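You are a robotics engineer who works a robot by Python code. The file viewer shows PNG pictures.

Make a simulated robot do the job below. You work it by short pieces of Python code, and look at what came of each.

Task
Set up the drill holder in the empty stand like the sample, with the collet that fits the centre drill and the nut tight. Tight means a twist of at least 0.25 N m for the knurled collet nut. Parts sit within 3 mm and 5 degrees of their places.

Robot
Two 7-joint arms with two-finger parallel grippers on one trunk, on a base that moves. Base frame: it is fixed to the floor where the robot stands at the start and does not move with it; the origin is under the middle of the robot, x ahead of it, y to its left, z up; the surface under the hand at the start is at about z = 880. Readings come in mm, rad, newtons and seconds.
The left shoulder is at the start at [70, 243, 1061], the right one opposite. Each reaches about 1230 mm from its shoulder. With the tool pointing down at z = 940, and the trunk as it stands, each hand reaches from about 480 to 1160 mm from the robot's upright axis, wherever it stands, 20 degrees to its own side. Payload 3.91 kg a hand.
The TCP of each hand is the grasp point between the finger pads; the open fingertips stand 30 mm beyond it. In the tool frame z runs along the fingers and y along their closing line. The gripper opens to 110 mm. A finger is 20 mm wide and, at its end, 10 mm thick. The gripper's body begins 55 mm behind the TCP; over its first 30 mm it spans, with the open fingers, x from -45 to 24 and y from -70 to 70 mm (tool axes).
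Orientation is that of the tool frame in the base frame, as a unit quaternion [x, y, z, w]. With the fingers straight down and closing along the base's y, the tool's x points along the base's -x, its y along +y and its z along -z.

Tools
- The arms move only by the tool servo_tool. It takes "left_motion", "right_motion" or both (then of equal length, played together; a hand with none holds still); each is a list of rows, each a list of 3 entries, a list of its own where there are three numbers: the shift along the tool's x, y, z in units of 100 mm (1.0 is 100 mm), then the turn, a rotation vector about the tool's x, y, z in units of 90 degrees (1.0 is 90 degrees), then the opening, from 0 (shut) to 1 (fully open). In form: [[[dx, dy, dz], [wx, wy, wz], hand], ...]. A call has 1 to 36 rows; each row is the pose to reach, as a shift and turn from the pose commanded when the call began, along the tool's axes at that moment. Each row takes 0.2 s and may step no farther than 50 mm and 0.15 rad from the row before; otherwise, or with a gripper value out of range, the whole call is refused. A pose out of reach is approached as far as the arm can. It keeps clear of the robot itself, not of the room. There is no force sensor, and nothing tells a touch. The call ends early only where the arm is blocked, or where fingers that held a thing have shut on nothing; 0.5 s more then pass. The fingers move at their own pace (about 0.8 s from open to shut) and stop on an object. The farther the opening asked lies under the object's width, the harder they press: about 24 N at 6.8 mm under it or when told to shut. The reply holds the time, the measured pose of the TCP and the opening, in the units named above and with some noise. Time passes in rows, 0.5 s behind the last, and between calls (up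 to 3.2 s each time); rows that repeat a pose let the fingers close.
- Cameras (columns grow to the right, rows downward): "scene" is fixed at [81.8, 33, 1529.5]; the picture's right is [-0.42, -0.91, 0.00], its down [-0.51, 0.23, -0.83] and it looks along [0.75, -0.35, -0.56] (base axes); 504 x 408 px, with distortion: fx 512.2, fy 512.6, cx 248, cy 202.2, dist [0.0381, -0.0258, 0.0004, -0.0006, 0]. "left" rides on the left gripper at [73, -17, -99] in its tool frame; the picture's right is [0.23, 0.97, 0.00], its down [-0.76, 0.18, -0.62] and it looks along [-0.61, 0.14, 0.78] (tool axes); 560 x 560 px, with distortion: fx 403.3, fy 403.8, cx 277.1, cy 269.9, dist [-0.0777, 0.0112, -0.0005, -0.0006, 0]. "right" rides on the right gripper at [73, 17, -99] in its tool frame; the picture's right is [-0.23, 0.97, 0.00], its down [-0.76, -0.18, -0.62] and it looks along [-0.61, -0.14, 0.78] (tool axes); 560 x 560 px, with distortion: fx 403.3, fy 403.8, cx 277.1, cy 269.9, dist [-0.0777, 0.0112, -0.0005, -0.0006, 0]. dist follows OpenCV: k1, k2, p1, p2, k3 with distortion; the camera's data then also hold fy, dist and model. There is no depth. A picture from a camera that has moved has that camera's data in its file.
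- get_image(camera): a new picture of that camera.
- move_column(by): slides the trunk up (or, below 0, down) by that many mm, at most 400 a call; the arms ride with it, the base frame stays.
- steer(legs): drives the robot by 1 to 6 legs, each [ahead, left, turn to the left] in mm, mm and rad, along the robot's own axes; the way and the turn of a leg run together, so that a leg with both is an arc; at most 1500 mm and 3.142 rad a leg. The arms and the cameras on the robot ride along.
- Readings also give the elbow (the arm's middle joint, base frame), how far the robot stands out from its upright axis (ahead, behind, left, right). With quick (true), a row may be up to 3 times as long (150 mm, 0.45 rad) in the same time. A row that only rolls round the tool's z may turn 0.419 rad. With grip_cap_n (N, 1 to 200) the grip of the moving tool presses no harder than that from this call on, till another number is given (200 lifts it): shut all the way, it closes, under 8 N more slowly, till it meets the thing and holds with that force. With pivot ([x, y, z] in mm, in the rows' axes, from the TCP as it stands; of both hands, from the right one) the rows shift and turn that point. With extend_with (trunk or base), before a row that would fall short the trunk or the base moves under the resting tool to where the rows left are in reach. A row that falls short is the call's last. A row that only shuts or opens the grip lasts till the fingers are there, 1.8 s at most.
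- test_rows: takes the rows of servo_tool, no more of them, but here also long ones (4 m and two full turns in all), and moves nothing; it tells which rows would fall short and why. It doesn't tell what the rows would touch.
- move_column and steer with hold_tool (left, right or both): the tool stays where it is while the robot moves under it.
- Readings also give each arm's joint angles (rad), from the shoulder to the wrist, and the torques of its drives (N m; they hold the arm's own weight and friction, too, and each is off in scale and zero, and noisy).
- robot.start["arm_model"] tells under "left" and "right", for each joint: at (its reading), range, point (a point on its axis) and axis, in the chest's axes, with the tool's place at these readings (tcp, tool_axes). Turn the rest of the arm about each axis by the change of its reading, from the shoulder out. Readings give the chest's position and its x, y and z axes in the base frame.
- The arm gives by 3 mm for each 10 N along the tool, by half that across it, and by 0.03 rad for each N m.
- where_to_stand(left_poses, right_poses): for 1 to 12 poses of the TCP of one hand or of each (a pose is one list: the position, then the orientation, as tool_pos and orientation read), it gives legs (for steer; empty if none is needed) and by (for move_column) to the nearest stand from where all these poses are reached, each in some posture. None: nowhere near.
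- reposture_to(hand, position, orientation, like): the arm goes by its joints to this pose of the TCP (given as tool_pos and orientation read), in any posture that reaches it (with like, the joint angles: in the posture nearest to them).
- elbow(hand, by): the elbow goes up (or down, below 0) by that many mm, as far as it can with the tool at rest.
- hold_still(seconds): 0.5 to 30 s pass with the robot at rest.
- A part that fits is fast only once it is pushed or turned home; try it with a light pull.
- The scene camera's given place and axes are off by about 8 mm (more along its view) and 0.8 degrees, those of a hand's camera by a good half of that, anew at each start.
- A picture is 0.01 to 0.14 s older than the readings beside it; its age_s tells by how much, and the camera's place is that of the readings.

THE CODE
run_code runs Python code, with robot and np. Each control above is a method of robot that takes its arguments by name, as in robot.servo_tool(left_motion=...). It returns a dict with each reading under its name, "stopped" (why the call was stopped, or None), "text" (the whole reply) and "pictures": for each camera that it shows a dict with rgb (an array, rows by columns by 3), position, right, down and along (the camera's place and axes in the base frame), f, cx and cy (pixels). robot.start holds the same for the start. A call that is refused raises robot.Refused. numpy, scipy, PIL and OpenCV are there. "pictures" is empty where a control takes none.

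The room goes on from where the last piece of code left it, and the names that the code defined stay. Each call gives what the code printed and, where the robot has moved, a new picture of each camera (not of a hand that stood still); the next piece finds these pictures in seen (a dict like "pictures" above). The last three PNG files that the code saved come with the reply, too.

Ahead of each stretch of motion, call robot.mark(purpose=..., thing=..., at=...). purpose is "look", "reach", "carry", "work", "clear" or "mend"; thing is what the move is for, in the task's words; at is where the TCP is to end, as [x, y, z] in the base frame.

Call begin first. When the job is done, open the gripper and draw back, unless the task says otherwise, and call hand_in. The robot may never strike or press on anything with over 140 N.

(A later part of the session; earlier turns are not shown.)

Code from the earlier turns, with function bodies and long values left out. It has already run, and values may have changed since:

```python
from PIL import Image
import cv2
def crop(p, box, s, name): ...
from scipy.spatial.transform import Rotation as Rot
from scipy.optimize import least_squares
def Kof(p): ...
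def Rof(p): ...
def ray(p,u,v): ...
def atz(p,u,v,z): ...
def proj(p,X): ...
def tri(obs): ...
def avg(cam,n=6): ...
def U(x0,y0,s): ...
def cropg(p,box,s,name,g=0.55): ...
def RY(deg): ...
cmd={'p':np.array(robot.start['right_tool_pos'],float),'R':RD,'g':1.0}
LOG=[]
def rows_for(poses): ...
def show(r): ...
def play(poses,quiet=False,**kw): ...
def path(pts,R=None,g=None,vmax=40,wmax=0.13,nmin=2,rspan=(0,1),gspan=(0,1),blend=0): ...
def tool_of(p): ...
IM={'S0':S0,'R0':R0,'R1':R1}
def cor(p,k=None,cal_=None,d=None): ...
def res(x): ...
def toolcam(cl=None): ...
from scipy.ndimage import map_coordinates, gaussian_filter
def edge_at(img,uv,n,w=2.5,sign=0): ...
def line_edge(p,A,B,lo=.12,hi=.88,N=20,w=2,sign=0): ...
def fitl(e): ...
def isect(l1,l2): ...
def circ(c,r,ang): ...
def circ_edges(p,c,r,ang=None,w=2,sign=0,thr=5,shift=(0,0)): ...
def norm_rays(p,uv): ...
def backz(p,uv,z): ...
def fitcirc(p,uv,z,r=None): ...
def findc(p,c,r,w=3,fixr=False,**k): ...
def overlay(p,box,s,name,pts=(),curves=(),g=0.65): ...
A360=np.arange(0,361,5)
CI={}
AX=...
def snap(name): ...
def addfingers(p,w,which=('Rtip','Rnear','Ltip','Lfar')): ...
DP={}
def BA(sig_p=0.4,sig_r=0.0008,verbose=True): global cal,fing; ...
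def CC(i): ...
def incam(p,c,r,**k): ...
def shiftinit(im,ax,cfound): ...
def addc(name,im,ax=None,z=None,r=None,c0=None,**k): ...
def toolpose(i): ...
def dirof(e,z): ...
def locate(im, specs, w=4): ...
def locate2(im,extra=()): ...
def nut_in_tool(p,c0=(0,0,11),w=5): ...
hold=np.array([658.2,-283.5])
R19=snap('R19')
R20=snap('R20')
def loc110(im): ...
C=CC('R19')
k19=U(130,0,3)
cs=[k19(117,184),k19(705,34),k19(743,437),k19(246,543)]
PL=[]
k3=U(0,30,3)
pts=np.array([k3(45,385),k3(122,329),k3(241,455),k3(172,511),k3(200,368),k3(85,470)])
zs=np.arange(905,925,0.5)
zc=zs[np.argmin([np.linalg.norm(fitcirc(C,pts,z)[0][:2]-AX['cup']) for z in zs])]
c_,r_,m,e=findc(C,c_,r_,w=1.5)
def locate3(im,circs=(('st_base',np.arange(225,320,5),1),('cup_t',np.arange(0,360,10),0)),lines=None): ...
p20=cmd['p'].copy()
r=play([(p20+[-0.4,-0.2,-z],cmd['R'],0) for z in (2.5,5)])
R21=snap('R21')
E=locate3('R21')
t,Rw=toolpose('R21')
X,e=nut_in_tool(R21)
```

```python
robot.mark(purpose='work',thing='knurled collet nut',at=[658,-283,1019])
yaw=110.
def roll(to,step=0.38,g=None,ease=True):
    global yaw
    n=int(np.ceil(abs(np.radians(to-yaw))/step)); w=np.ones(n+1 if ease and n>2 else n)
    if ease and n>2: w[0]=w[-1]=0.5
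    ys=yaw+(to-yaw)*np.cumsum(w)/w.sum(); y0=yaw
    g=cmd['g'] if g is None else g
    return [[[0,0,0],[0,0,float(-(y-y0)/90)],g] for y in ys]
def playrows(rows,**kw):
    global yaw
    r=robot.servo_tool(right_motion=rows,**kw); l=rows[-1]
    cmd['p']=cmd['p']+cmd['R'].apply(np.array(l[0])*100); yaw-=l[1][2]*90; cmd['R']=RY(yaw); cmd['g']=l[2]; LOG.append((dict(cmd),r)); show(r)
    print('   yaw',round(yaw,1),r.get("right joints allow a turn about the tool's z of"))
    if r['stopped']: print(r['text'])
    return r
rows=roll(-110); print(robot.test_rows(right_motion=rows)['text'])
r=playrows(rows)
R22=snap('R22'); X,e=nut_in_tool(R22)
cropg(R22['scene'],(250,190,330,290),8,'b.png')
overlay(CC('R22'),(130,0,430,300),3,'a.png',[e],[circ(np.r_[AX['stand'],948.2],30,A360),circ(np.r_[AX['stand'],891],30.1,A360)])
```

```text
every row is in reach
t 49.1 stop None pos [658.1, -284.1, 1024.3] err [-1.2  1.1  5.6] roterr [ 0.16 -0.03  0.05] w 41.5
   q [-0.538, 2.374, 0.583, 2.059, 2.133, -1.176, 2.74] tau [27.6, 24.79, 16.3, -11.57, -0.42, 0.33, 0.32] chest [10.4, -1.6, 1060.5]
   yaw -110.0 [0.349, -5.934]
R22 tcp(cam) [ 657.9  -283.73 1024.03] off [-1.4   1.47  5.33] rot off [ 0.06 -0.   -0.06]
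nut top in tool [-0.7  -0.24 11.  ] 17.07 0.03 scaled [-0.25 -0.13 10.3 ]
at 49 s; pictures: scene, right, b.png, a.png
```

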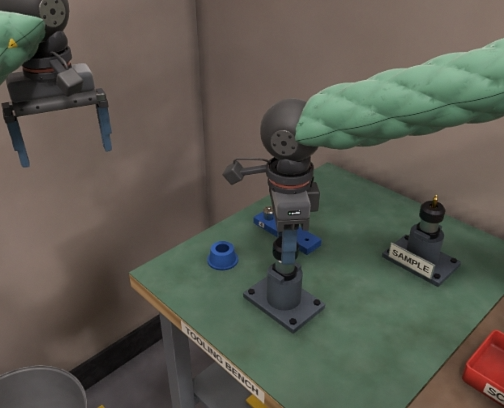

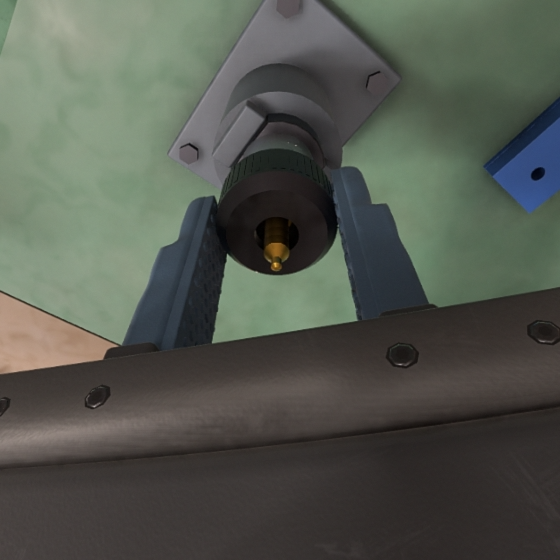

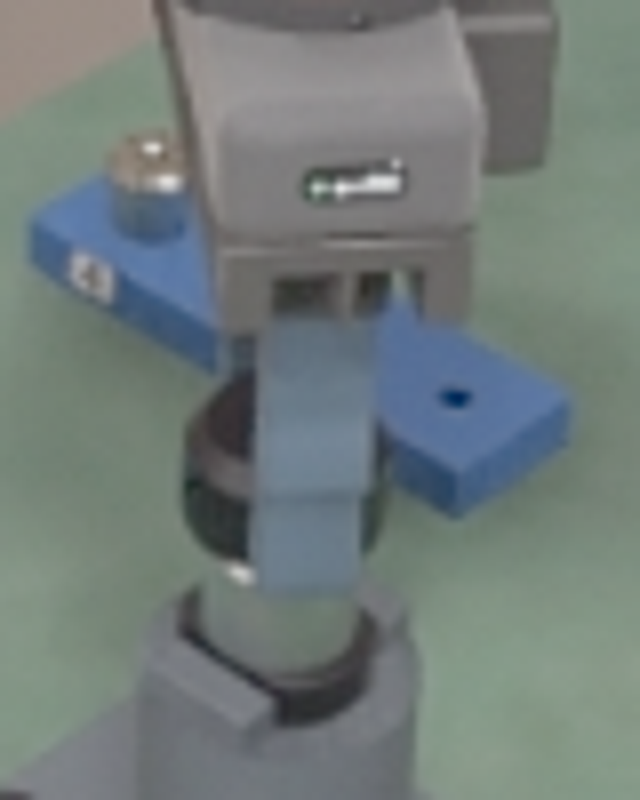

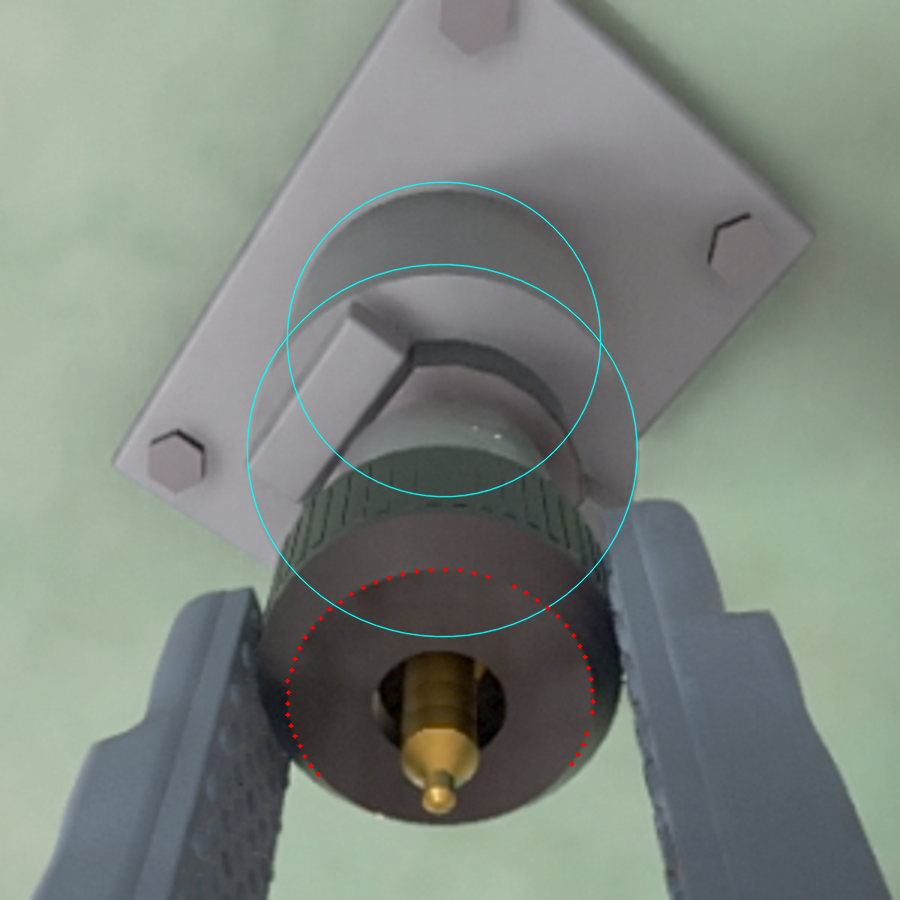

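```python
def locate4(im):
    y=np.degrees(np.arctan2(*(-tool_of(IM[im])[1][1::-1,0]))); ac=y+167
    top=np.array([q for q in np.arange(ac-75,ac+75,4) if abs((q-110+90)%180-90)>35])
    return locate3(im,circs=(('st_base',np.arange(ac-45,ac+45,4),1),('st_top',top,0),('cup_t',np.arange(0,360,10),0),('dhole',np.arange(0,360,15),1)),lines=[])
def nut_z(im):
    E=locate4(im); t,Rw=toolpose(im); X,e=nut_in_tool(IM[im],c0=(0,0,nz[0]),w=6); W=t+Rw@X
    C=CC(im); v=np.r_[AX['stand'],925]-C['position']; v=v/v[2]*np.r_[0.62,0.62,1]; k=(hold-W[:2])@v[:2]/(v[:2]@v[:2])
    print('nut',W,'on-axis z',round(W[2]+k,2)); return E+[e]
nz=[10.4]
nut_z('R21'); nut_z('R22')
def regrip(to,up):
    rows=[[[0,0,-up/100],[0,0,0],0.0],[[0,0,-up/100],[0,0,0],0.49]] if up else [[[0,0,0],[0,0,0],0.49]]
    rows+=[[[0,0,-up/100],w,0.49] for _,w,_g in roll(to,0.41)]
    rows+=[[rows[-1][0],rows[-1][1],0.0]]
    return playrows(rows)
def stroke(to,down,step=0.38):
    global yaw
    y0=yaw; yaw-=8; rr=roll(to,step); yaw=y0
    rows=[[[0,0,down/100],[0,0,8/90],0.0]]+[[[0,0,down/100],[0,0,w[2]+8/90],0.0] for _,w,_g in rr]
    return playrows(rows)
r=regrip(205,0)
R23=snap('R23'); nz=[8]; E=nut_z('R23'); overlay(R23,(130,0,430,330),3,'a.png',E)
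cropg(R23['scene'],(250,190,330,290),8,'b.png')
```

```text
R21 tcp [ 658.49 -283.27 1025.2 ] off [-0.81  1.93  6.5 ] [ 0.14 -0.01  0.  ] med 0.22
nut top in tool [-0.22 -0.16 10.4 ] 16.97 0.03 scaled [-0.23 -0.16 10.42]
nut [ 658.56 -282.98 1014.78] on-axis z 1016.85
R22 tcp [ 658.45 -282.43 1024.01] off [-0.85  2.77  5.31] [ 0.02  0.04 -0.06] med 0.4
nut top in tool [-0.31 -0.15 10.4 ] 16.98 0.03 scaled [-0.25 -0.13 10.3 ]
nut [ 658.23 -282.62 1013.71] on-axis z 1010.47
t 53.8 stop None pos [659.3, -283.3, 1020.8] err [-0.   1.9  2.1] roterr [-0.02  0.11  0.07] w 40.7
   q [-0.894, 2.164, 1.07, 2.063, 1.916, -1.475, -2.602] tau [31.32, 23.79, 26.42, -8.05, 0.11, 0.16, 0.25] chest [11.3, -2.3, 1061.3]
   yaw 205.0 [5.934, -0.349]
R23 tcp(cam) [ 659.3  -282.52 1020.95] off [0.   2.68 2.25] rot off [-0.08  0.02 -0.04]
R23 tcp [ 658.71 -282.72 1020.76] off [-0.59  2.48  2.06] [-0.08  0.13 -0.04] med 0.18
nut top in tool [-1.09 -0.24  8.  ] 17.07 0.03 scaled [-0.63 -0.13  7.31]
nut [ 658.07 -282.88 1013.45] on-axis z 1013.47
at 54 s; pictures: scene, right, a.png, b.png
```

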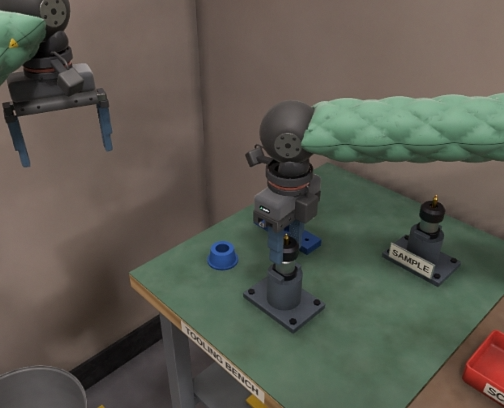

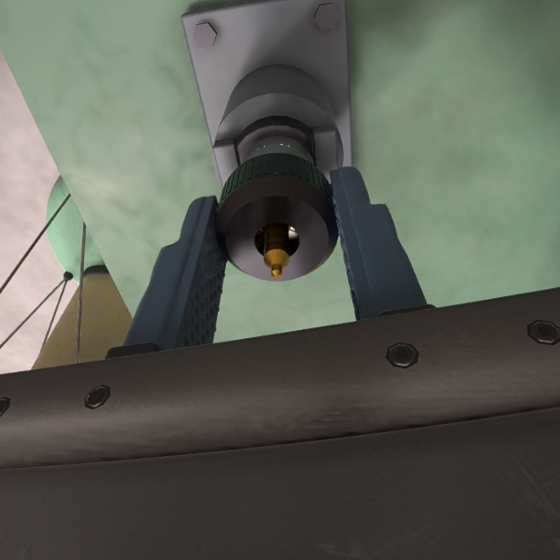

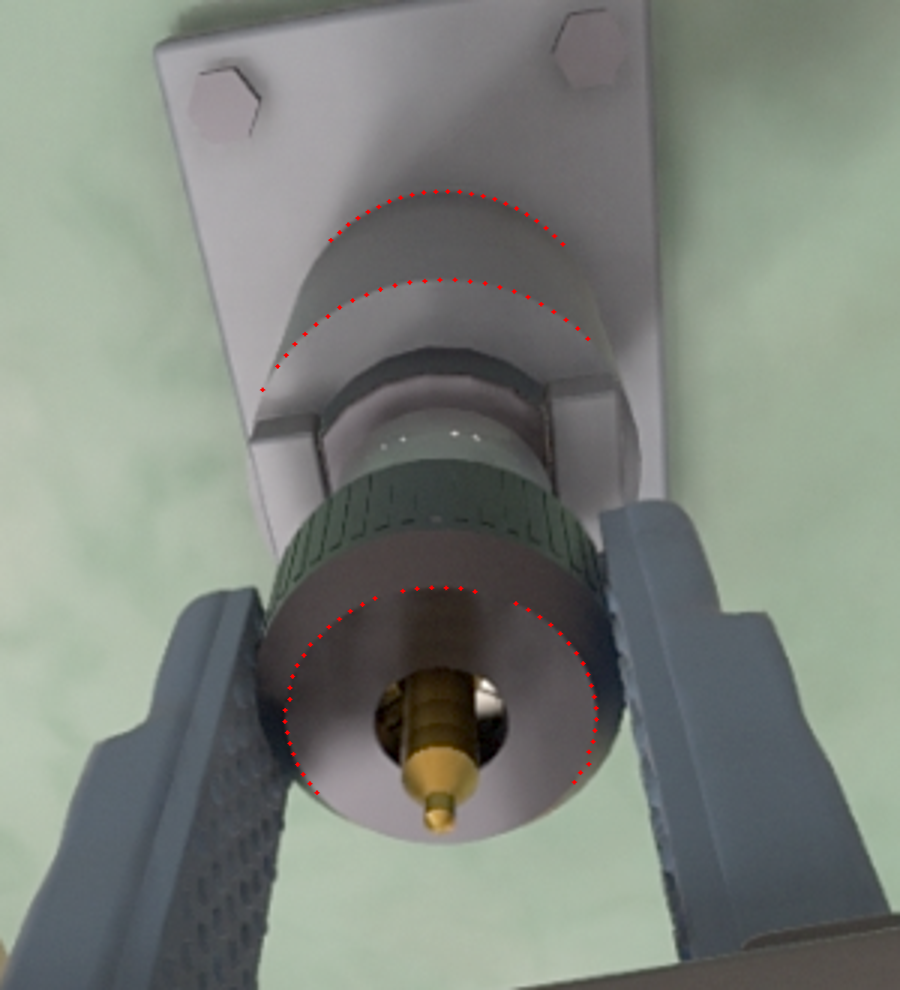

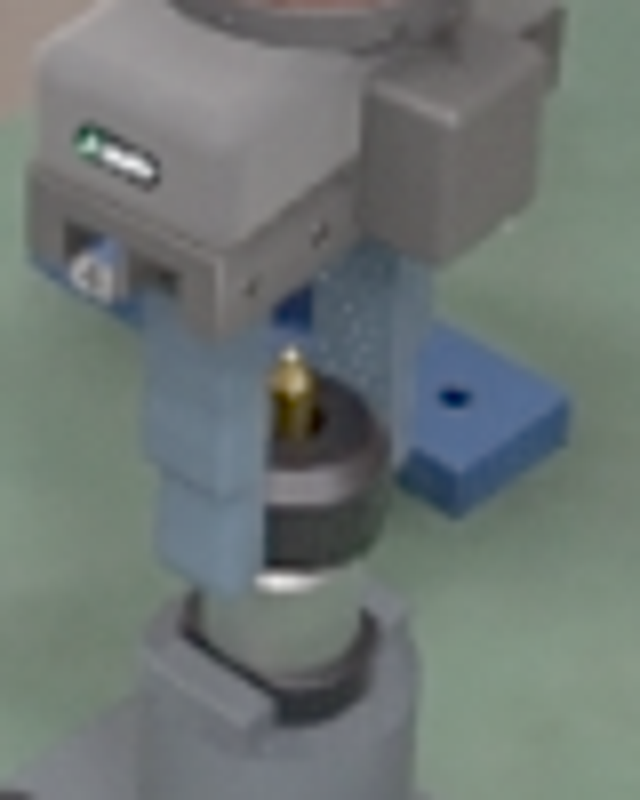

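```python
def nut_z(im):
    E=locate4(im); t,Rw=toolpose(im); X,e=nut_in_tool(IM[im],c0=(-0.4,0,nz[0]),w=6); W=t+Rw@X; nz[0]=X[2]; print('nut',W); return E+[e]
r=stroke(-115,2.0)
R24=snap('R24'); E=nut_z('R24'); overlay(R24,(130,0,430,330),3,'a.png',E)
cropg(R24['scene'],(250,190,330,290),8,'b.png')
```

```text
t 57.7 stop None pos [658.4, -284.4, 1019.3] err [-0.9  0.8  2.6] roterr [ 0.04  0.16 -0.32] w 40.3
   q [-0.52, 2.4, 0.546, 2.061, 2.154, -1.145, 2.815] tau [29.15, 26.46, 20.23, -13.24, -0.13, 0.09, 0.2] chest [10.6, -1.7, 1058.7]
   yaw -115.0 [0.349, -5.934]
R24 tcp(cam) [ 657.63 -282.65 1018.99] off [-1.67  2.55  2.29] rot off [ 0.05  0.18 -0.29]
R24 tcp [ 658.57 -282.85 1018.7 ] off [-0.73  2.35  2.  ] [ 0.04  0.21 -0.39] med 0.2
nut top in tool [-1.14 -0.35  8.  ] 17.14 0.03 scaled [-0.38 -0.16  6.87]
nut [ 658.24 -283.12 1011.84]
at 58 s; pictures: scene, right, a.png, b.png
```

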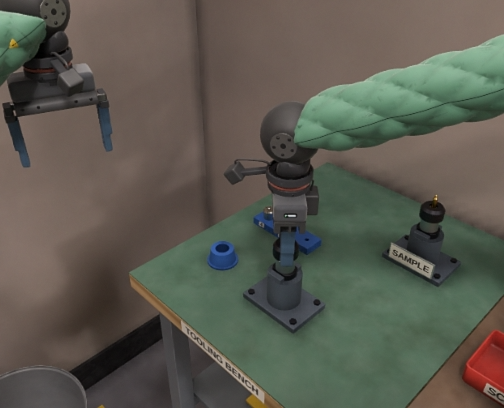

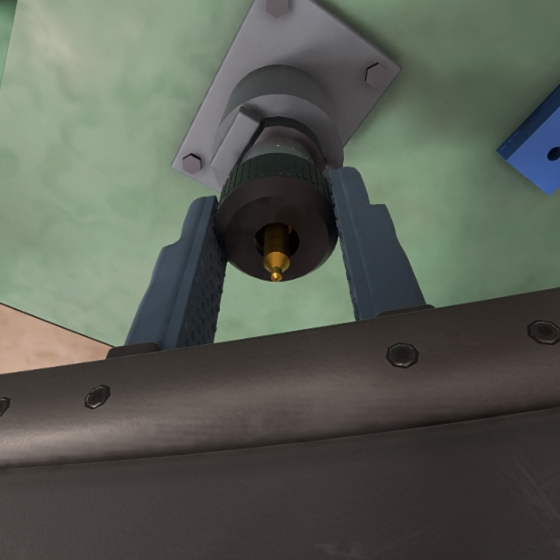

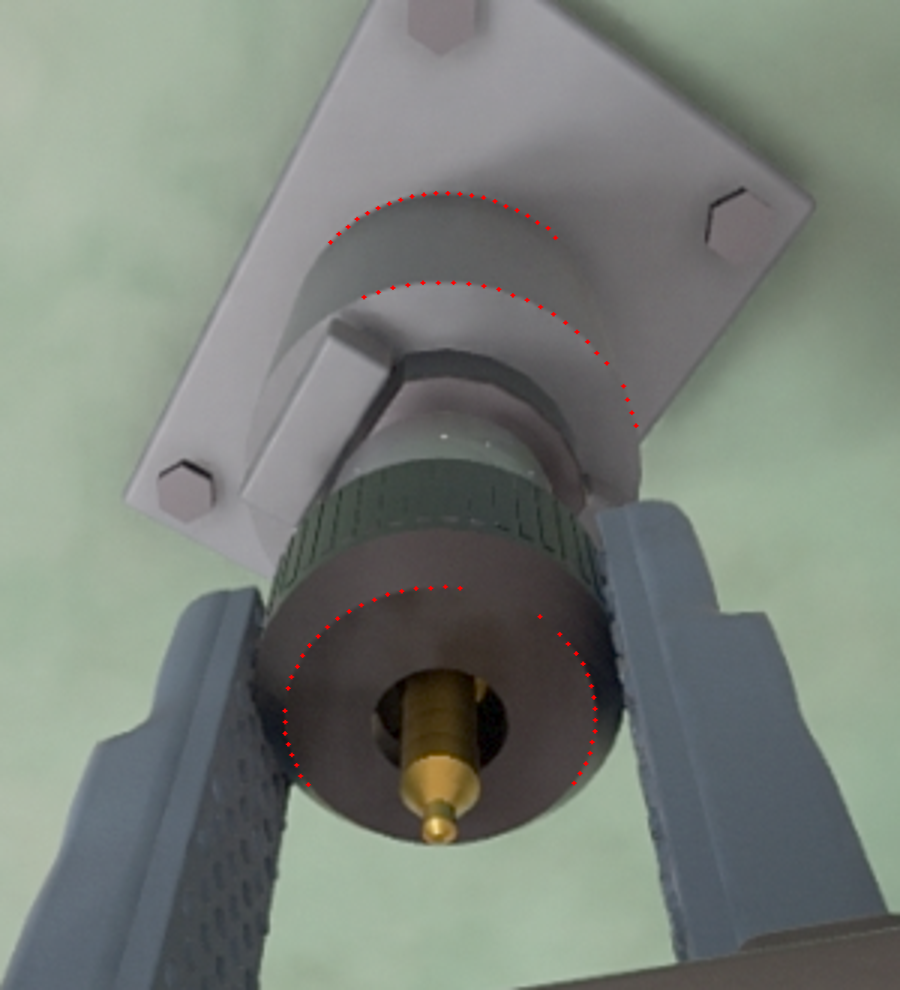

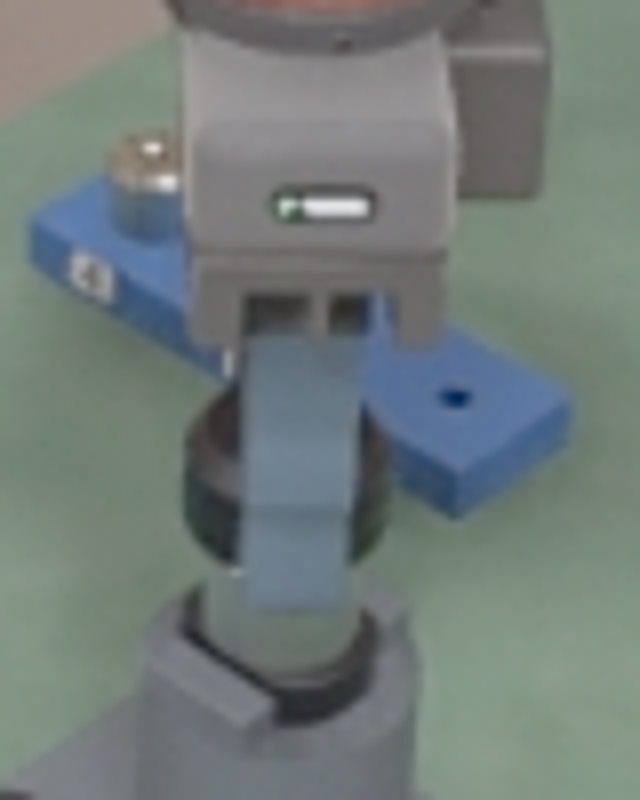

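```python
r=regrip(205,0)
R25=snap('R25'); E=nut_z('R25')
assert r['stopped'] is None and 39<r['right_gripper_width']<43
r=stroke(-115,1.7)
R26=snap('R26'); E=nut_z('R26')
def knurl(names,fn='a.png'):
    ims=[]
    for n in names:
        im=IM[n]['rgb'][140:215,210:345].astype(float); im=np.clip(im/np.percentile(im[15:35,40:95],90)*150,0,255).astype(np.uint8)
        ims.append(cv2.resize(im,None,fx=7,fy=7,interpolation=cv2.INTER_CUBIC))
    Image.fromarray(np.vstack(ims)).save(fn)
knurl(['R25','R26'])
cropg(R25['scene'],(250,190,330,290),8,'b.png')
```

```text
t 62.6 stop None pos [659.3, -284.5, 1018.4] err [-0.   0.7  1.7] roterr [0.11 0.02 0.18] w 41.1
   q [-0.913, 2.155, 1.089, 2.061, 1.909, -1.482, -2.606] tau [30.67, 18.95, 25.12, -10.3, -0.53, -0.3, 0.29] chest [10.6, -2.5, 1060.6]
   yaw 205.0 [5.934, -0.349]
R25 tcp(cam) [ 659.99 -282.83 1018.22] off [0.69 2.37 1.52] rot off [0.12 0.12 0.15]
R25 tcp [ 659.36 -283.65 1018.49] off [0.06 1.55 1.79] [0.12 0.31 0.15] med 0.21
nut top in tool [-1.62 -0.23  6.87] 17.14 0.05 scaled [-0.9  -0.06  5.79]
nut [ 658.49 -283.97 1012.7 ]
t 66.4 stop None pos [658.3, -283.6, 1017.4] err [-1.   1.6  2.4] roterr [ 0.04  0.16 -0.16] w 41.1
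   q [-0.504, 2.426, 0.51, 2.063, 2.176, -1.115, 2.796] tau [28.87, 24.42, 17.28, -15.15, -0.54, -0.38, 0.34] chest [10.5, -2.1, 1060.6]
   yaw -115.0 [0.349, -5.934]
R26 tcp(cam) [ 659.42 -281.68 1017.52] off [0.12 3.52 2.52] rot off [ 0.1   0.16 -0.14]
R26 tcp [ 658.98 -282.64 1016.48] off [-0.32  2.56  1.48] [ 0.1   0.29 -0.3 ] med 0.2
nut top in tool [-0.99 -0.14  5.79] 16.99 0.04 scaled [-0.91 -0.12  5.68]
nut [ 658.45 -283.41 1010.81]
at 66 s; pictures: scene, a.png, b.png
```

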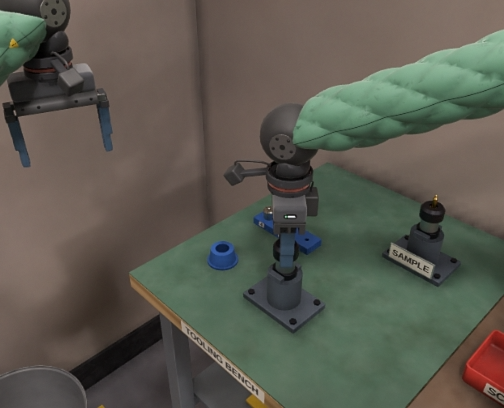

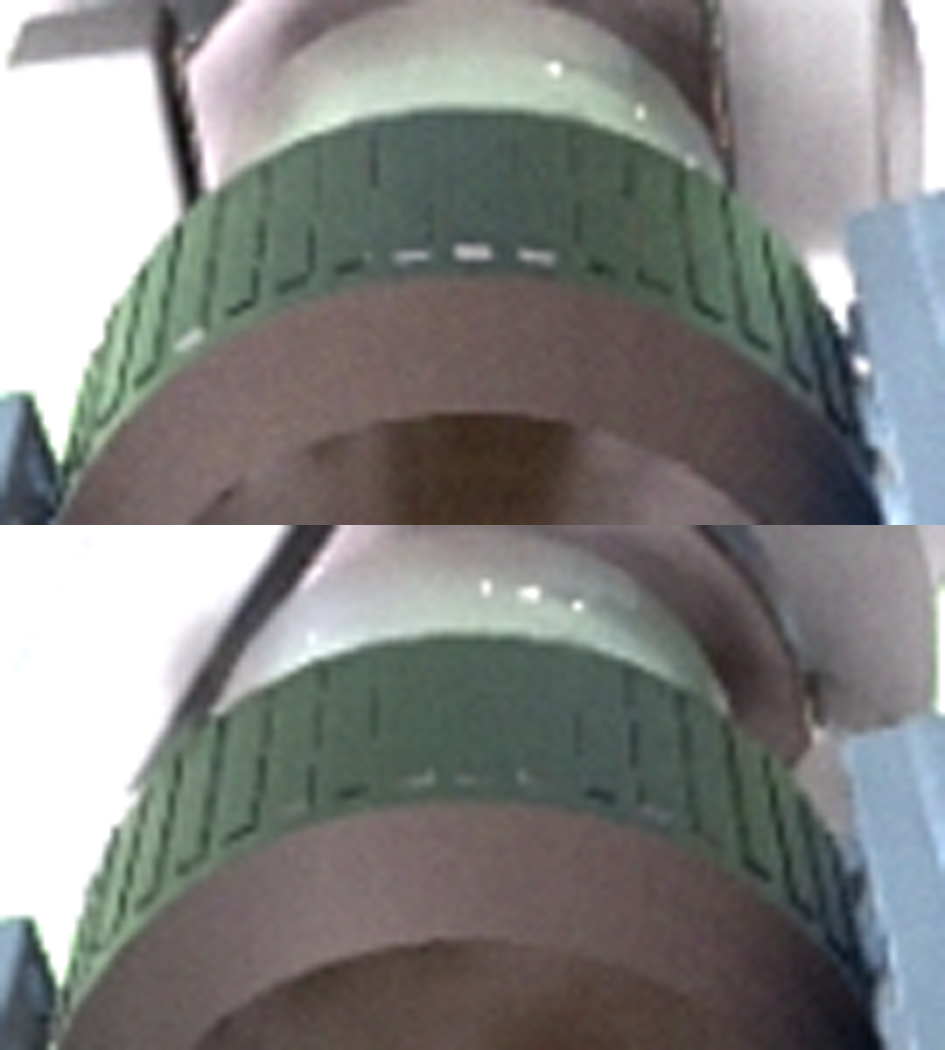

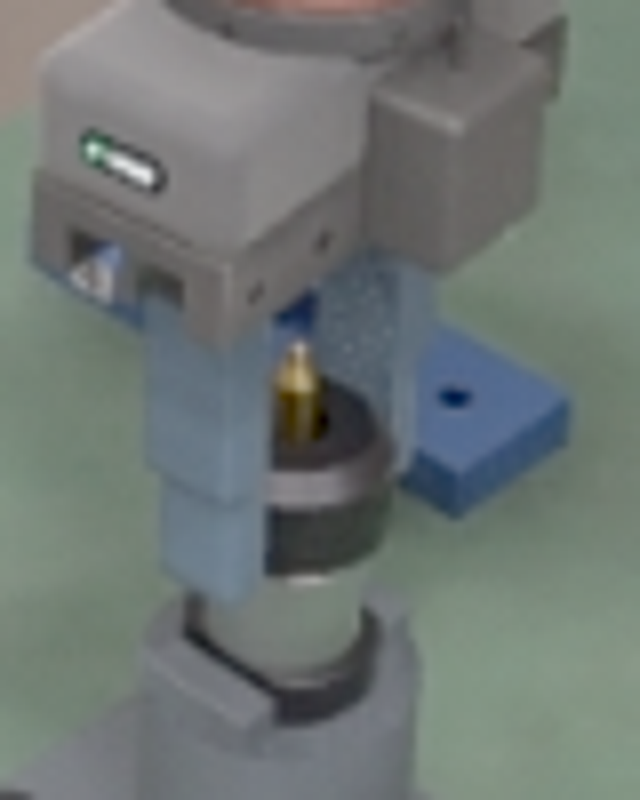

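```python
def phase(n,N=None):
    p=IM[n]; T=toolcam(); T['rgb']=p['rgb']; c_,r_,m,e=findc(T,(-0.6,0,nz[0]),17,w=6,ang=np.arange(-110,135,5),thr=2)
    X=T['position']+(c_-T['position'])*CI['n_top']['r']/r_
    ang=np.arange(-37,63,0.25); g=p['rgb'].astype(float).sum(2)
    s=np.mean([map_coordinates(g,proj(T,circ(X+[0,0,z],20.9,ang))[:,::-1].T,order=1) for z in np.arange(9,20,0.5)],0)
    s=s/gaussian_filter(s,24)-1
    F=lambda N:(s*np.exp(-1j*N*np.radians(ang-13))).mean()
    if N is None: N=max(range(30,60),key=lambda N:abs(F(N)))
    return N,round(float(-np.degrees(np.angle(F(N)))/N),2),round(float(abs(F(N))),4)
print([phase(n) for n in ['R23','R24','R25','R26']])
r=regrip(205,0)
R27=snap('R27'); E=nut_z('R27'); N,ph0,_=phase('R27',40); print(ph0)
assert r['stopped'] is None and 39<r['right_gripper_width']<43
def yawerr(r): return (Rot.from_quat(r['right_orientation'])*cmd['R'].inv()).as_rotvec(degrees=True)[2]
for i,to in enumerate((45,-115)):
    r=stroke(to,0.7); nm='R28%d'%i; snap(nm); nut_z(nm); ph=phase(nm,40); print('PHASE',ph)
    if r['stopped'] or abs(r['right_joint torques'][6]-0.27)>0.33 or yawerr(r)>0.7 or abs((ph[1]-ph0+4.5)%9-4.5)>1.5: break
knurl(['R27',nm])
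cropg(R27['scene'],(250,190,330,290),8,'b.png')
```

```text
[(50, 1.85, 0.0359), (49, -0.79, 0.0365), (45, -0.01, 0.032), (45, 0.61, 0.0354)]
t 71.3 stop None pos [658.2, -283.8, 1017.1] err [-1.1  1.4  2.1] roterr [0.09 0.14 0.18] w 41.9
   q [-0.901, 2.162, 1.07, 2.063, 1.915, -1.471, -2.608] tau [30.73, 21.84, 26.65, -10.37, -0.34, 0.08, 0.33] chest [10.5, -2.8, 1060.2]
   yaw 205.0 [5.934, -0.349]
R27 tcp(cam) [ 659.07 -282.81 1016.13] off [-0.23  2.39  1.13] rot off [0.05 0.27 0.28]
R27 tcp [ 658.88 -283.01 1016.08] off [-0.42  2.19  1.08] [0.06 0.29 0.28] med 0.19
nut top in tool [-0.81 -0.2   5.68] 17.0 0.03 scaled [-0.66 -0.17  5.45]
nut [ 658.19 -283.14 1010.63]
2.68
t 73.5 stop None pos [658.2, -283.6, 1017.0] err [-1.1  1.6  2.7] roterr [-0.17 -0.19 -0.23] w 41.9
   q [-0.618, 2.307, 0.689, 2.068, 2.054, -1.244, 0.096] tau [29.47, 26.95, 23.37, -10.39, 0.76, 0.31, 0.17] chest [10.6, -2.7, 1061.0]
   yaw 45.0 [3.142, -3.142]
R280 tcp(cam) [ 658.36 -283.29 1015.39] off [-0.94  1.91  1.09] rot off [-0.08 -0.14 -0.13]
R280 tcp [ 657.57 -283.19 1015.86] off [-1.73  2.01  1.56] [-0.09 -0.26 -0.02] med 0.35
nut top in tool [-0.72 -0.17  5.45] 16.96 0.04 scaled [-0.77 -0.18  5.52]
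nut [ 658.27 -282.79 1010.34]
PHASE (40, 2.72, 0.017)
t 75.8 stop None pos [658.5, -284.8, 1015.5] err [-0.8  0.4  1.9] roterr [ 0.45  0.15 -0.07] w 41.9
   q [-0.503, 2.423, 0.508, 2.065, 2.176, -1.108, 2.793] tau [30.14, 25.58, 20.5, -15.89, -0.59, -0.21, 0.26] chest [10.8, -2.6, 1061.1]
   yaw -115.0 [0.349, -5.934]
R281 tcp(cam) [ 657.01 -284.59 1015.69] off [-2.29  0.61  2.09] rot off [0.46 0.2  0.01]
R281 tcp [ 658.86 -283.37 1015.1 ] off [-0.44  1.83  1.5 ] [ 0.45  0.29 -0.22] med 0.24
nut top in tool [-0.78 -0.13  5.52] 16.96 0.04 scaled [-0.81 -0.14  5.57]
nut [ 658.36 -284.01 1009.52]
PHASE (40, 2.17, 0.02)
at 76 s; pictures: scene, a.png, b.png
```

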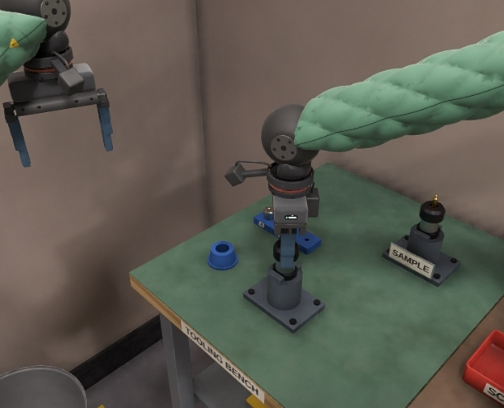

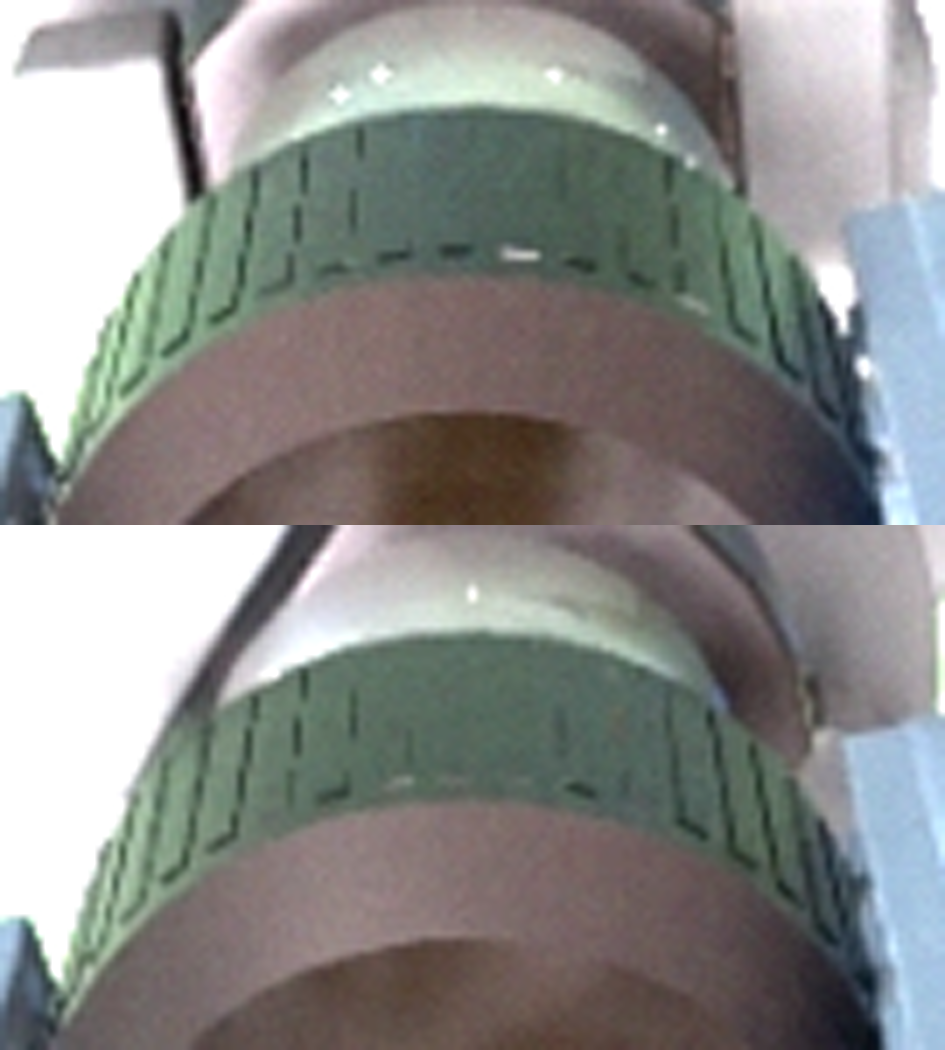

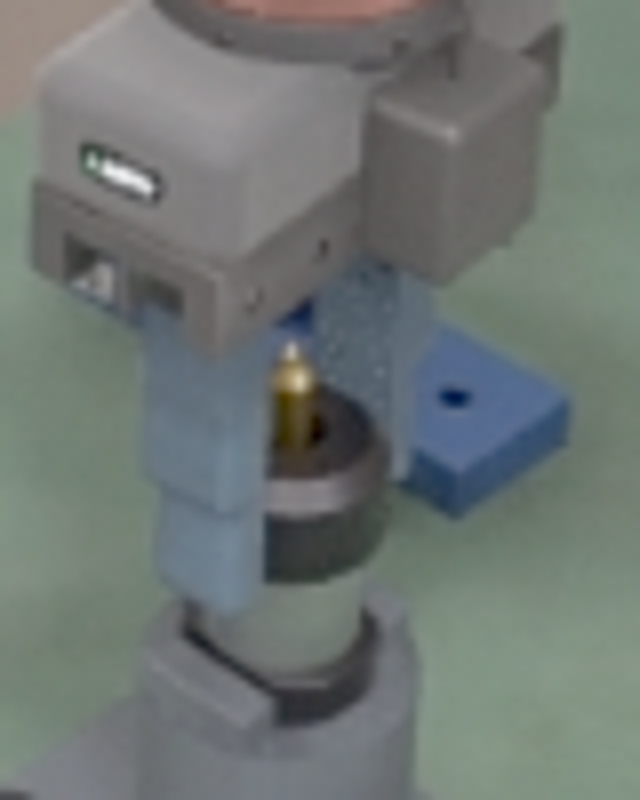

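```python
def cycle(tag,tos,down=0.45):
    global r,nm
    r=regrip(205,0)
    snap(tag); nut_z(tag); N,ph0,_=phase(tag,48); print('PHASE0',ph0)
    assert r['stopped'] is None and 39<r['right_gripper_width']<43
    for i,to in enumerate(tos):
        r=stroke(to,down,0.3); nm=tag+'_%d'%i; snap(nm); nut_z(nm); ph=phase(nm,48); print('PHASE',ph)
        if r['stopped'] or abs(r['right_joint torques'][6]-0.27)>0.3 or yawerr(r)>0.6 or abs((ph[1]-ph0+3.75)%7.5-3.75)>1.3: print('RESISTS'); break
    knurl([tag,nm]); cropg(IM[tag]['scene'],(250,190,330,290),8,'b.png')
cycle('R29',(98,-8,-115))
```

```text
t 81.3 stop None pos [658.5, -284.3, 1015.2] err [-0.8  0.9  1.6] roterr [-0.2  -0.16  0.07] w 40.1
   q [-0.892, 2.164, 1.058, 2.066, 1.911, -1.464, -2.604] tau [33.18, 21.35, 26.81, -9.63, 0.17, -0.47, 0.01] chest [11.6, -1.7, 1057.7]
   yaw 205.0 [5.934, -0.349]
R29 tcp(cam) [ 658.42 -283.52 1014.54] off [-0.88  1.68  0.94] rot off [-0.14 -0.08  0.1 ]
R29 tcp [ 658.61 -283.11 1014.17] off [-0.69  2.09  0.57] [-0.15 -0.01  0.1 ] med 0.19
nut top in tool [-1.38 -0.2   5.57] 17.04 0.03 scaled [-1.08 -0.13  5.13]
nut [ 657.58 -283.47 1009.04]
PHASE0 -0.82
t 83.8 stop None pos [659.7, -285.1, 1014.6] err [0.4  0.1  1.45] roterr [0.06 0.25 0.19] w 40.1
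   q [-0.679, 2.26, 0.777, 2.065, 2.018, -1.306, -0.808] tau [34.21, 28.15, 27.68, -12.61, 0.42, 0.05, 0.24] chest [11.5, -1.8, 1057.8]
   yaw 98.0 [4.014, -2.269]
R29_0 tcp(cam) [ 658.58 -284.24 1014.43] off [-0.72  0.96  1.28] rot off [0.11 0.14 0.11]
R29_0 tcp [ 658.3  -284.22 1014.56] off [-1.    0.98  1.41] [0.2  0.17 0.14] med 0.19
nut top in tool [-1.   -0.16  5.13] 16.96 0.04 scaled [-1.03 -0.17  5.18]
nut [ 658.31 -283.15 1009.38]
PHASE (48, -0.77, 0.0195)
t 86.0 stop None pos [659.2, -284.6, 1014.5] err [-0.1  0.6  1.8] roterr [ 0.24  0.1  -0.15] w 40.1
   q [-0.576, 2.339, 0.627, 2.066, 2.094, -1.199, 0.991] tau [33.98, 26.99, 24.04, -14.77, -0.5, -0.36, 0.26] chest [10.3, -2.0, 1060.4]
   yaw -8.0 [2.094, -4.014]
R29_1 tcp(cam) [ 657.19 -282.74 1015.71] off [-2.11  2.46  3.01] rot off [ 0.34  0.02 -0.19]
R29_1 tcp [ 657.37 -281.95 1015.27] off [-1.93  3.25  2.57] [-0.29  0.04 -0.2 ] med 0.39
nut top in tool [-1.11 -0.13  5.18] 16.95 0.04 scaled [-1.16 -0.14  5.26]
nut [ 658.5  -282.28 1010.01]
PHASE (48, -0.95, 0.0209)
t 88.0 stop None pos [659.3, -285.1, 1015.0] err [-0.    0.1   2.75] roterr [-0.06  0.1   0.09] w 40.4
   q [-0.539, 2.381, 0.565, 2.068, 2.126, -1.157, 2.829] tau [31.71, 24.87, 21.71, -12.03, 0.17, -0.2, 0.39] chest [11.3, -0.7, 1060.6]
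   yaw -115.0 [0.349, -5.934]
R29_2 tcp(cam) [ 657.34 -284.25 1013.9 ] off [-1.96  0.95  1.65] rot off [-0.13  0.21  0.06]
R29_2 tcp [ 658.32 -283.42 1014.66] off [-0.98  1.78  2.41] [-0.11  0.19 -0.08] med 0.21
nut top in tool [1.25 0.08 5.26] 16.77 0.04 scaled [ 0.41 -0.13  6.54]
nut [ 658.35 -283.01 1008.12]
PHASE (48, -1.21, 0.0223)
at 88 s; pictures: scene, a.png, b.png
```

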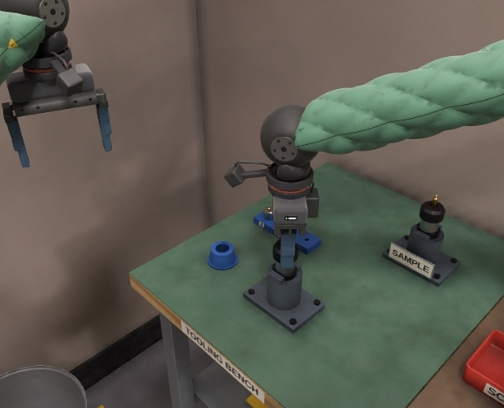

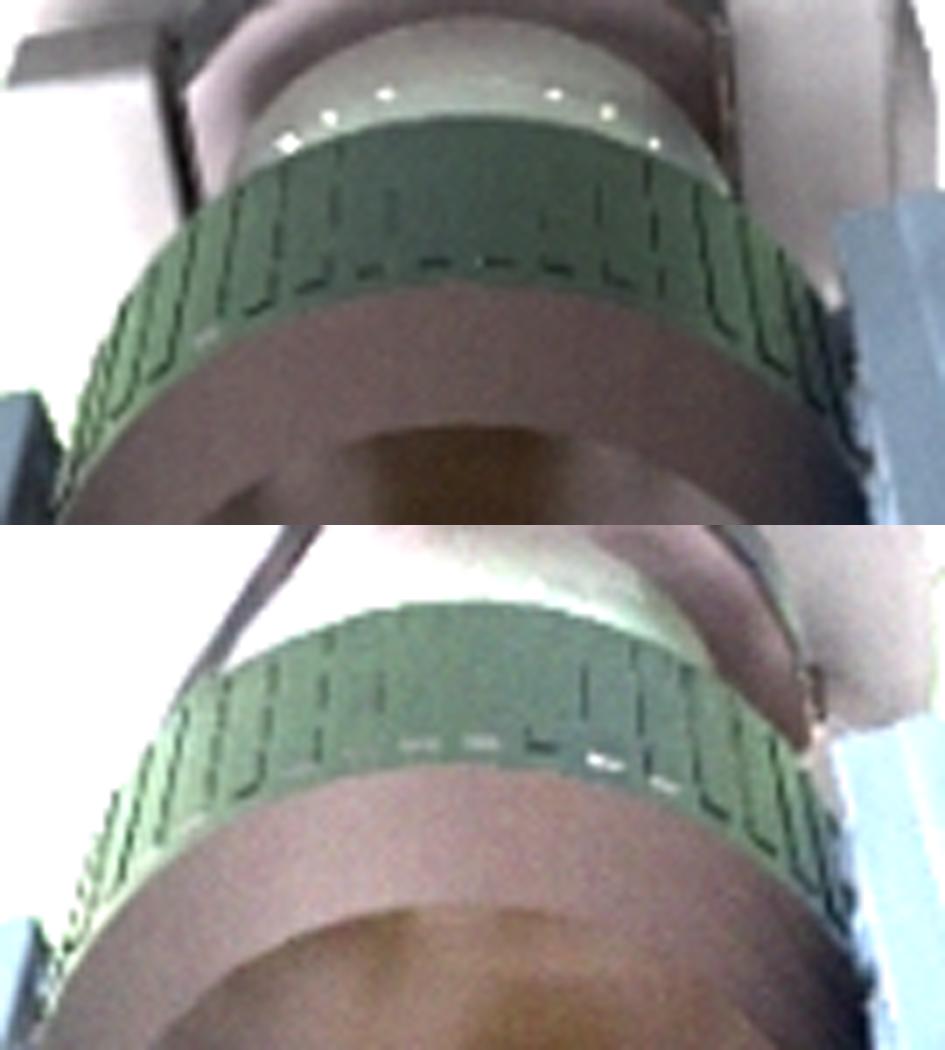

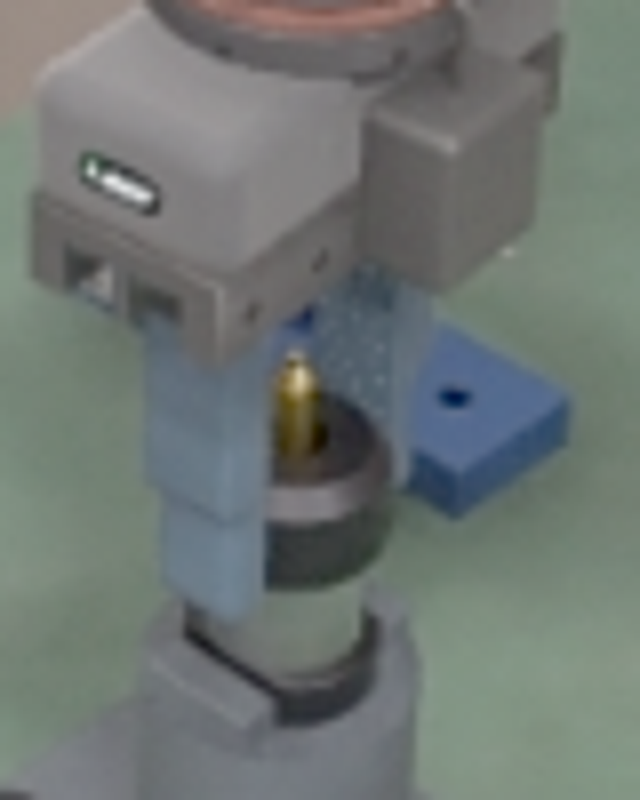

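```python
print('free j7',np.mean([l[1]['right_joint torques'][6] for l in LOG[:-1]]),np.std([l[1]['right_joint torques'][6] for l in LOG[:-1]]))
r=playrows([[[0,0,0],[0,0,3/90],0.0]])
snap('R30'); nut_z('R30'); print(phase('R30',48))
knurl(['R29_2','R30'])
```

```text
free j7 0.25515151515151513 0.09633027819800125
t 88.5 stop None pos [659.3, -284.9, 1015.0] err [-0.    0.3   2.75] roterr [0.1  0.06 1.09] w 40.6
   q [-0.534, 2.386, 0.56, 2.068, 2.131, -1.15, 2.861] tau [30.77, 24.17, 19.66, -13.18, 0.43, -0.5, 1.09] chest [11.2, -1.1, 1060.7]
   yaw -118.0 [0.175, -5.934]
R30 tcp(cam) [ 658.45 -282.85 1015.28] off [-0.85  2.35  3.03] rot off [ 0.11 -0.01  1.02]
R30 tcp [ 658.42 -283.15 1014.92] off [-0.88  2.05  2.67] [0.04 0.17 1.02] med 0.19
nut top in tool [ 0.17 -0.08  6.54] 16.96 0.04 scaled [ 0.16 -0.08  6.56]
nut [ 658.39 -282.98 1008.36]
(48, -3.0, 0.019)
at 89 s; pictures: scene, a.png
```

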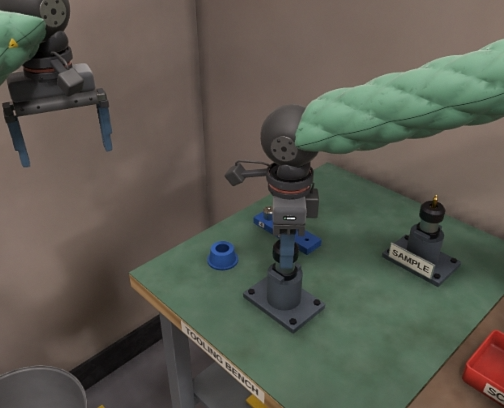

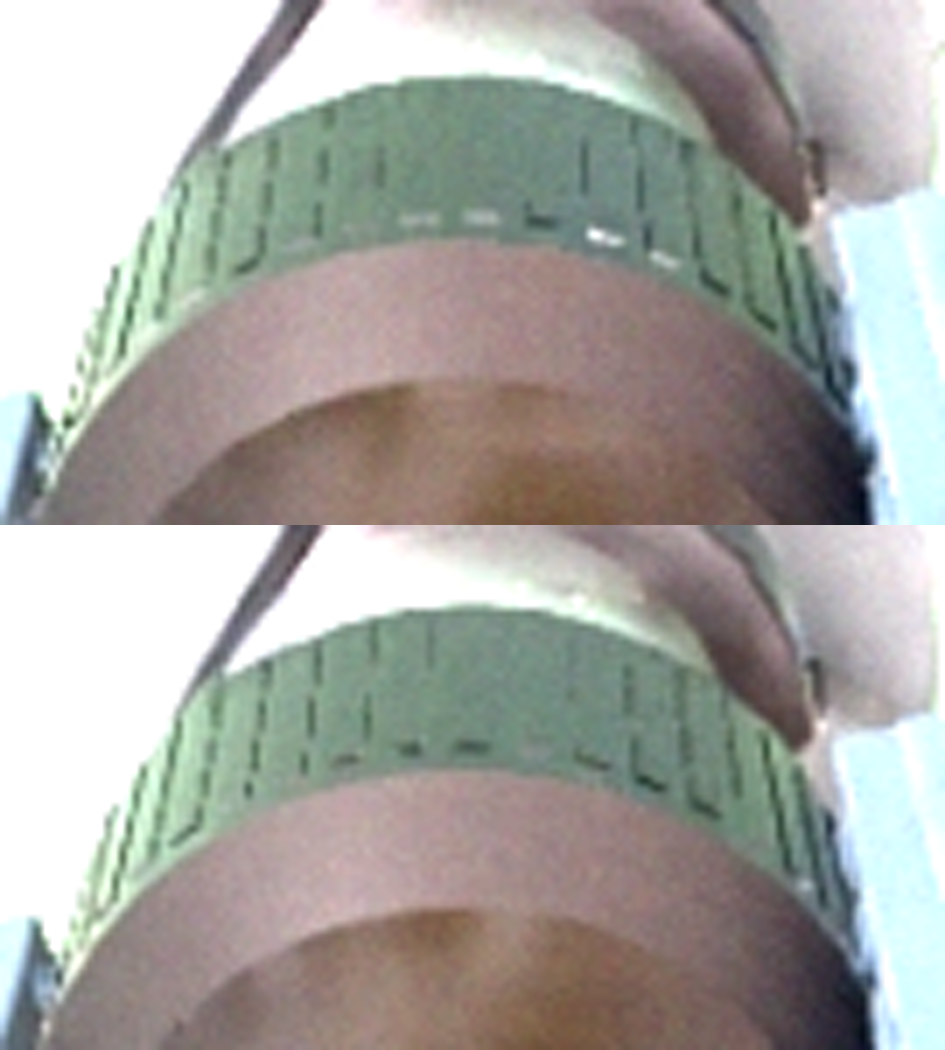

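```python
C=CC('R30')
def flange(ang,z,c=hold):
    a=np.linspace(-49.6,49.6,9); P=np.vstack([circ(np.r_[c,z],21,a+ang),circ(np.r_[c,z],21,a+ang+180)]); return np.vstack([P,P[:1]])
cropg(IM['R30'],(200,80,350,190),7,'a.png',0.6)
overlay(C,(200,80,350,190),7,'b.png',[],[flange(16,960.3)],g=0.6)
```

```text
at 89 s; pictures: a.png, b.png
```

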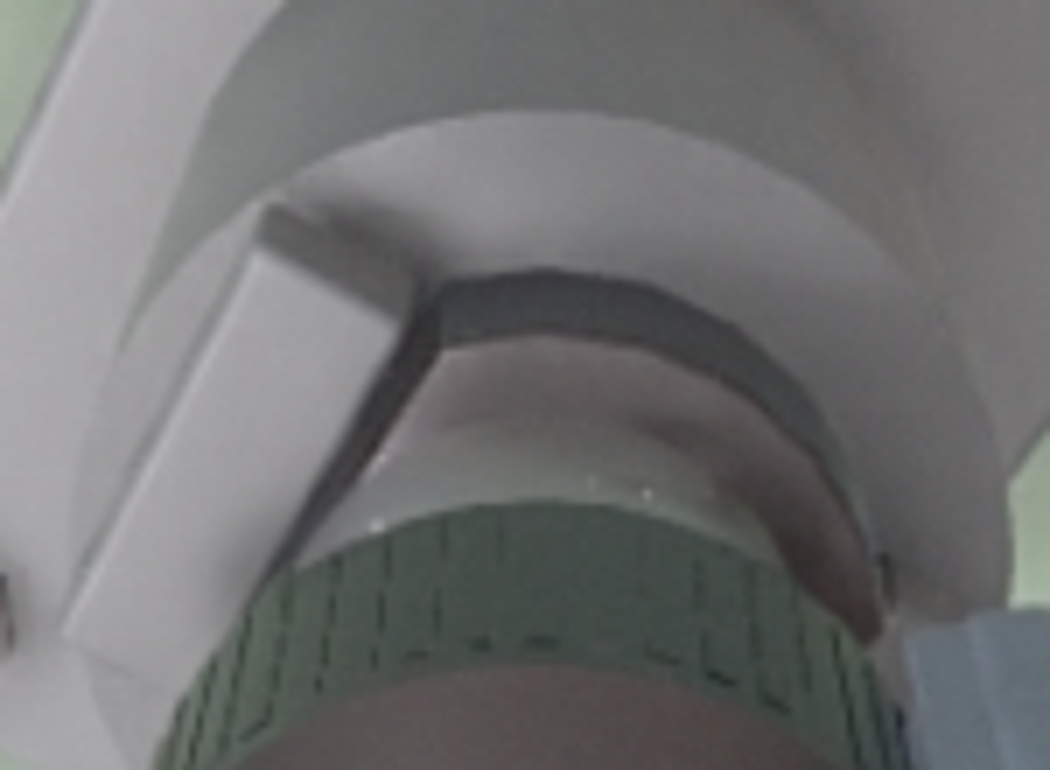

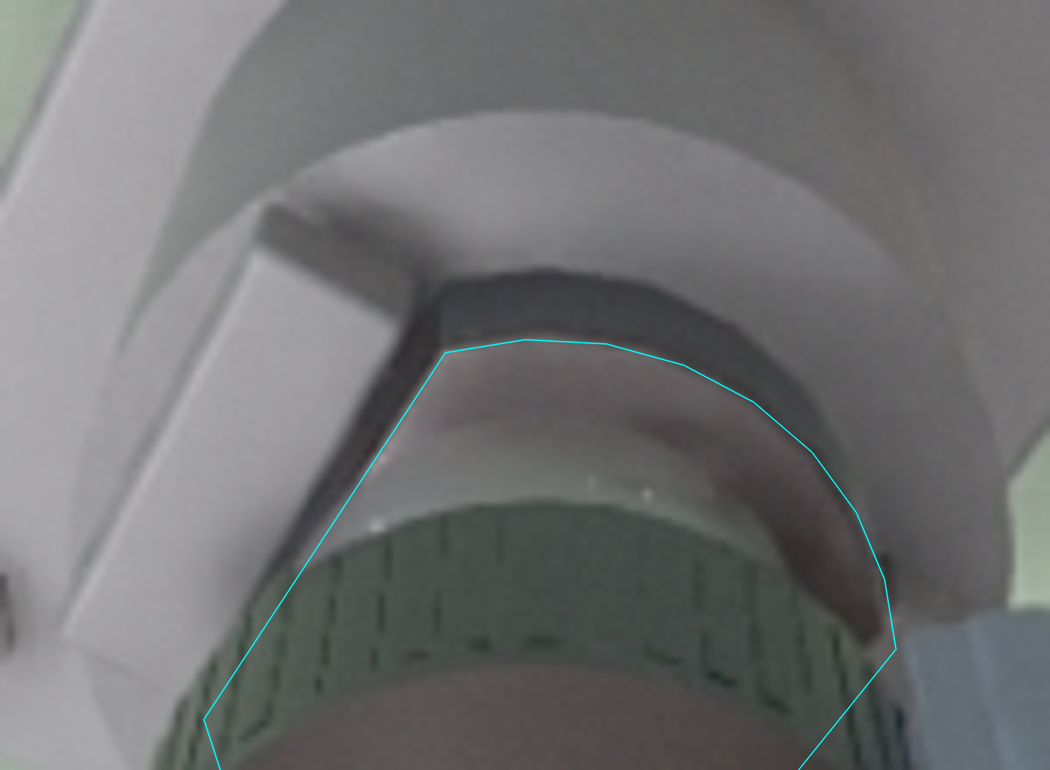

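```python
g30=U(200,80,7)
def angof(C,e,z):
    l=fitl(backz(C,e,z)[:,:2]); return round(float(np.degrees(np.arctan(-l[0]/l[1]))),2)
print('flat',angof(C,line_edge(IM['R30'],g30(441,352),g30(298,562),w=1.2),960.3),'lug',angof(C,line_edge(IM['R30'],g30(402,328),g30(262,583),w=1.2),956),'lug outer',angof(C,line_edge(IM['R30'],g30(258,245),g30(65,635),w=1.2),956))
A=atz(C,*g30(442,351),960.3); print(np.degrees(np.arctan2(*(A[:2]-hold)[::-1]))-49.6)
cropg(IM['R29'],(200,90,350,190),7,'a.png',0.6)
```

```text
flat 14.42 lug 19.32 lug outer 19.69
16.431751227487275
at 89 s; pictures: a.png
```

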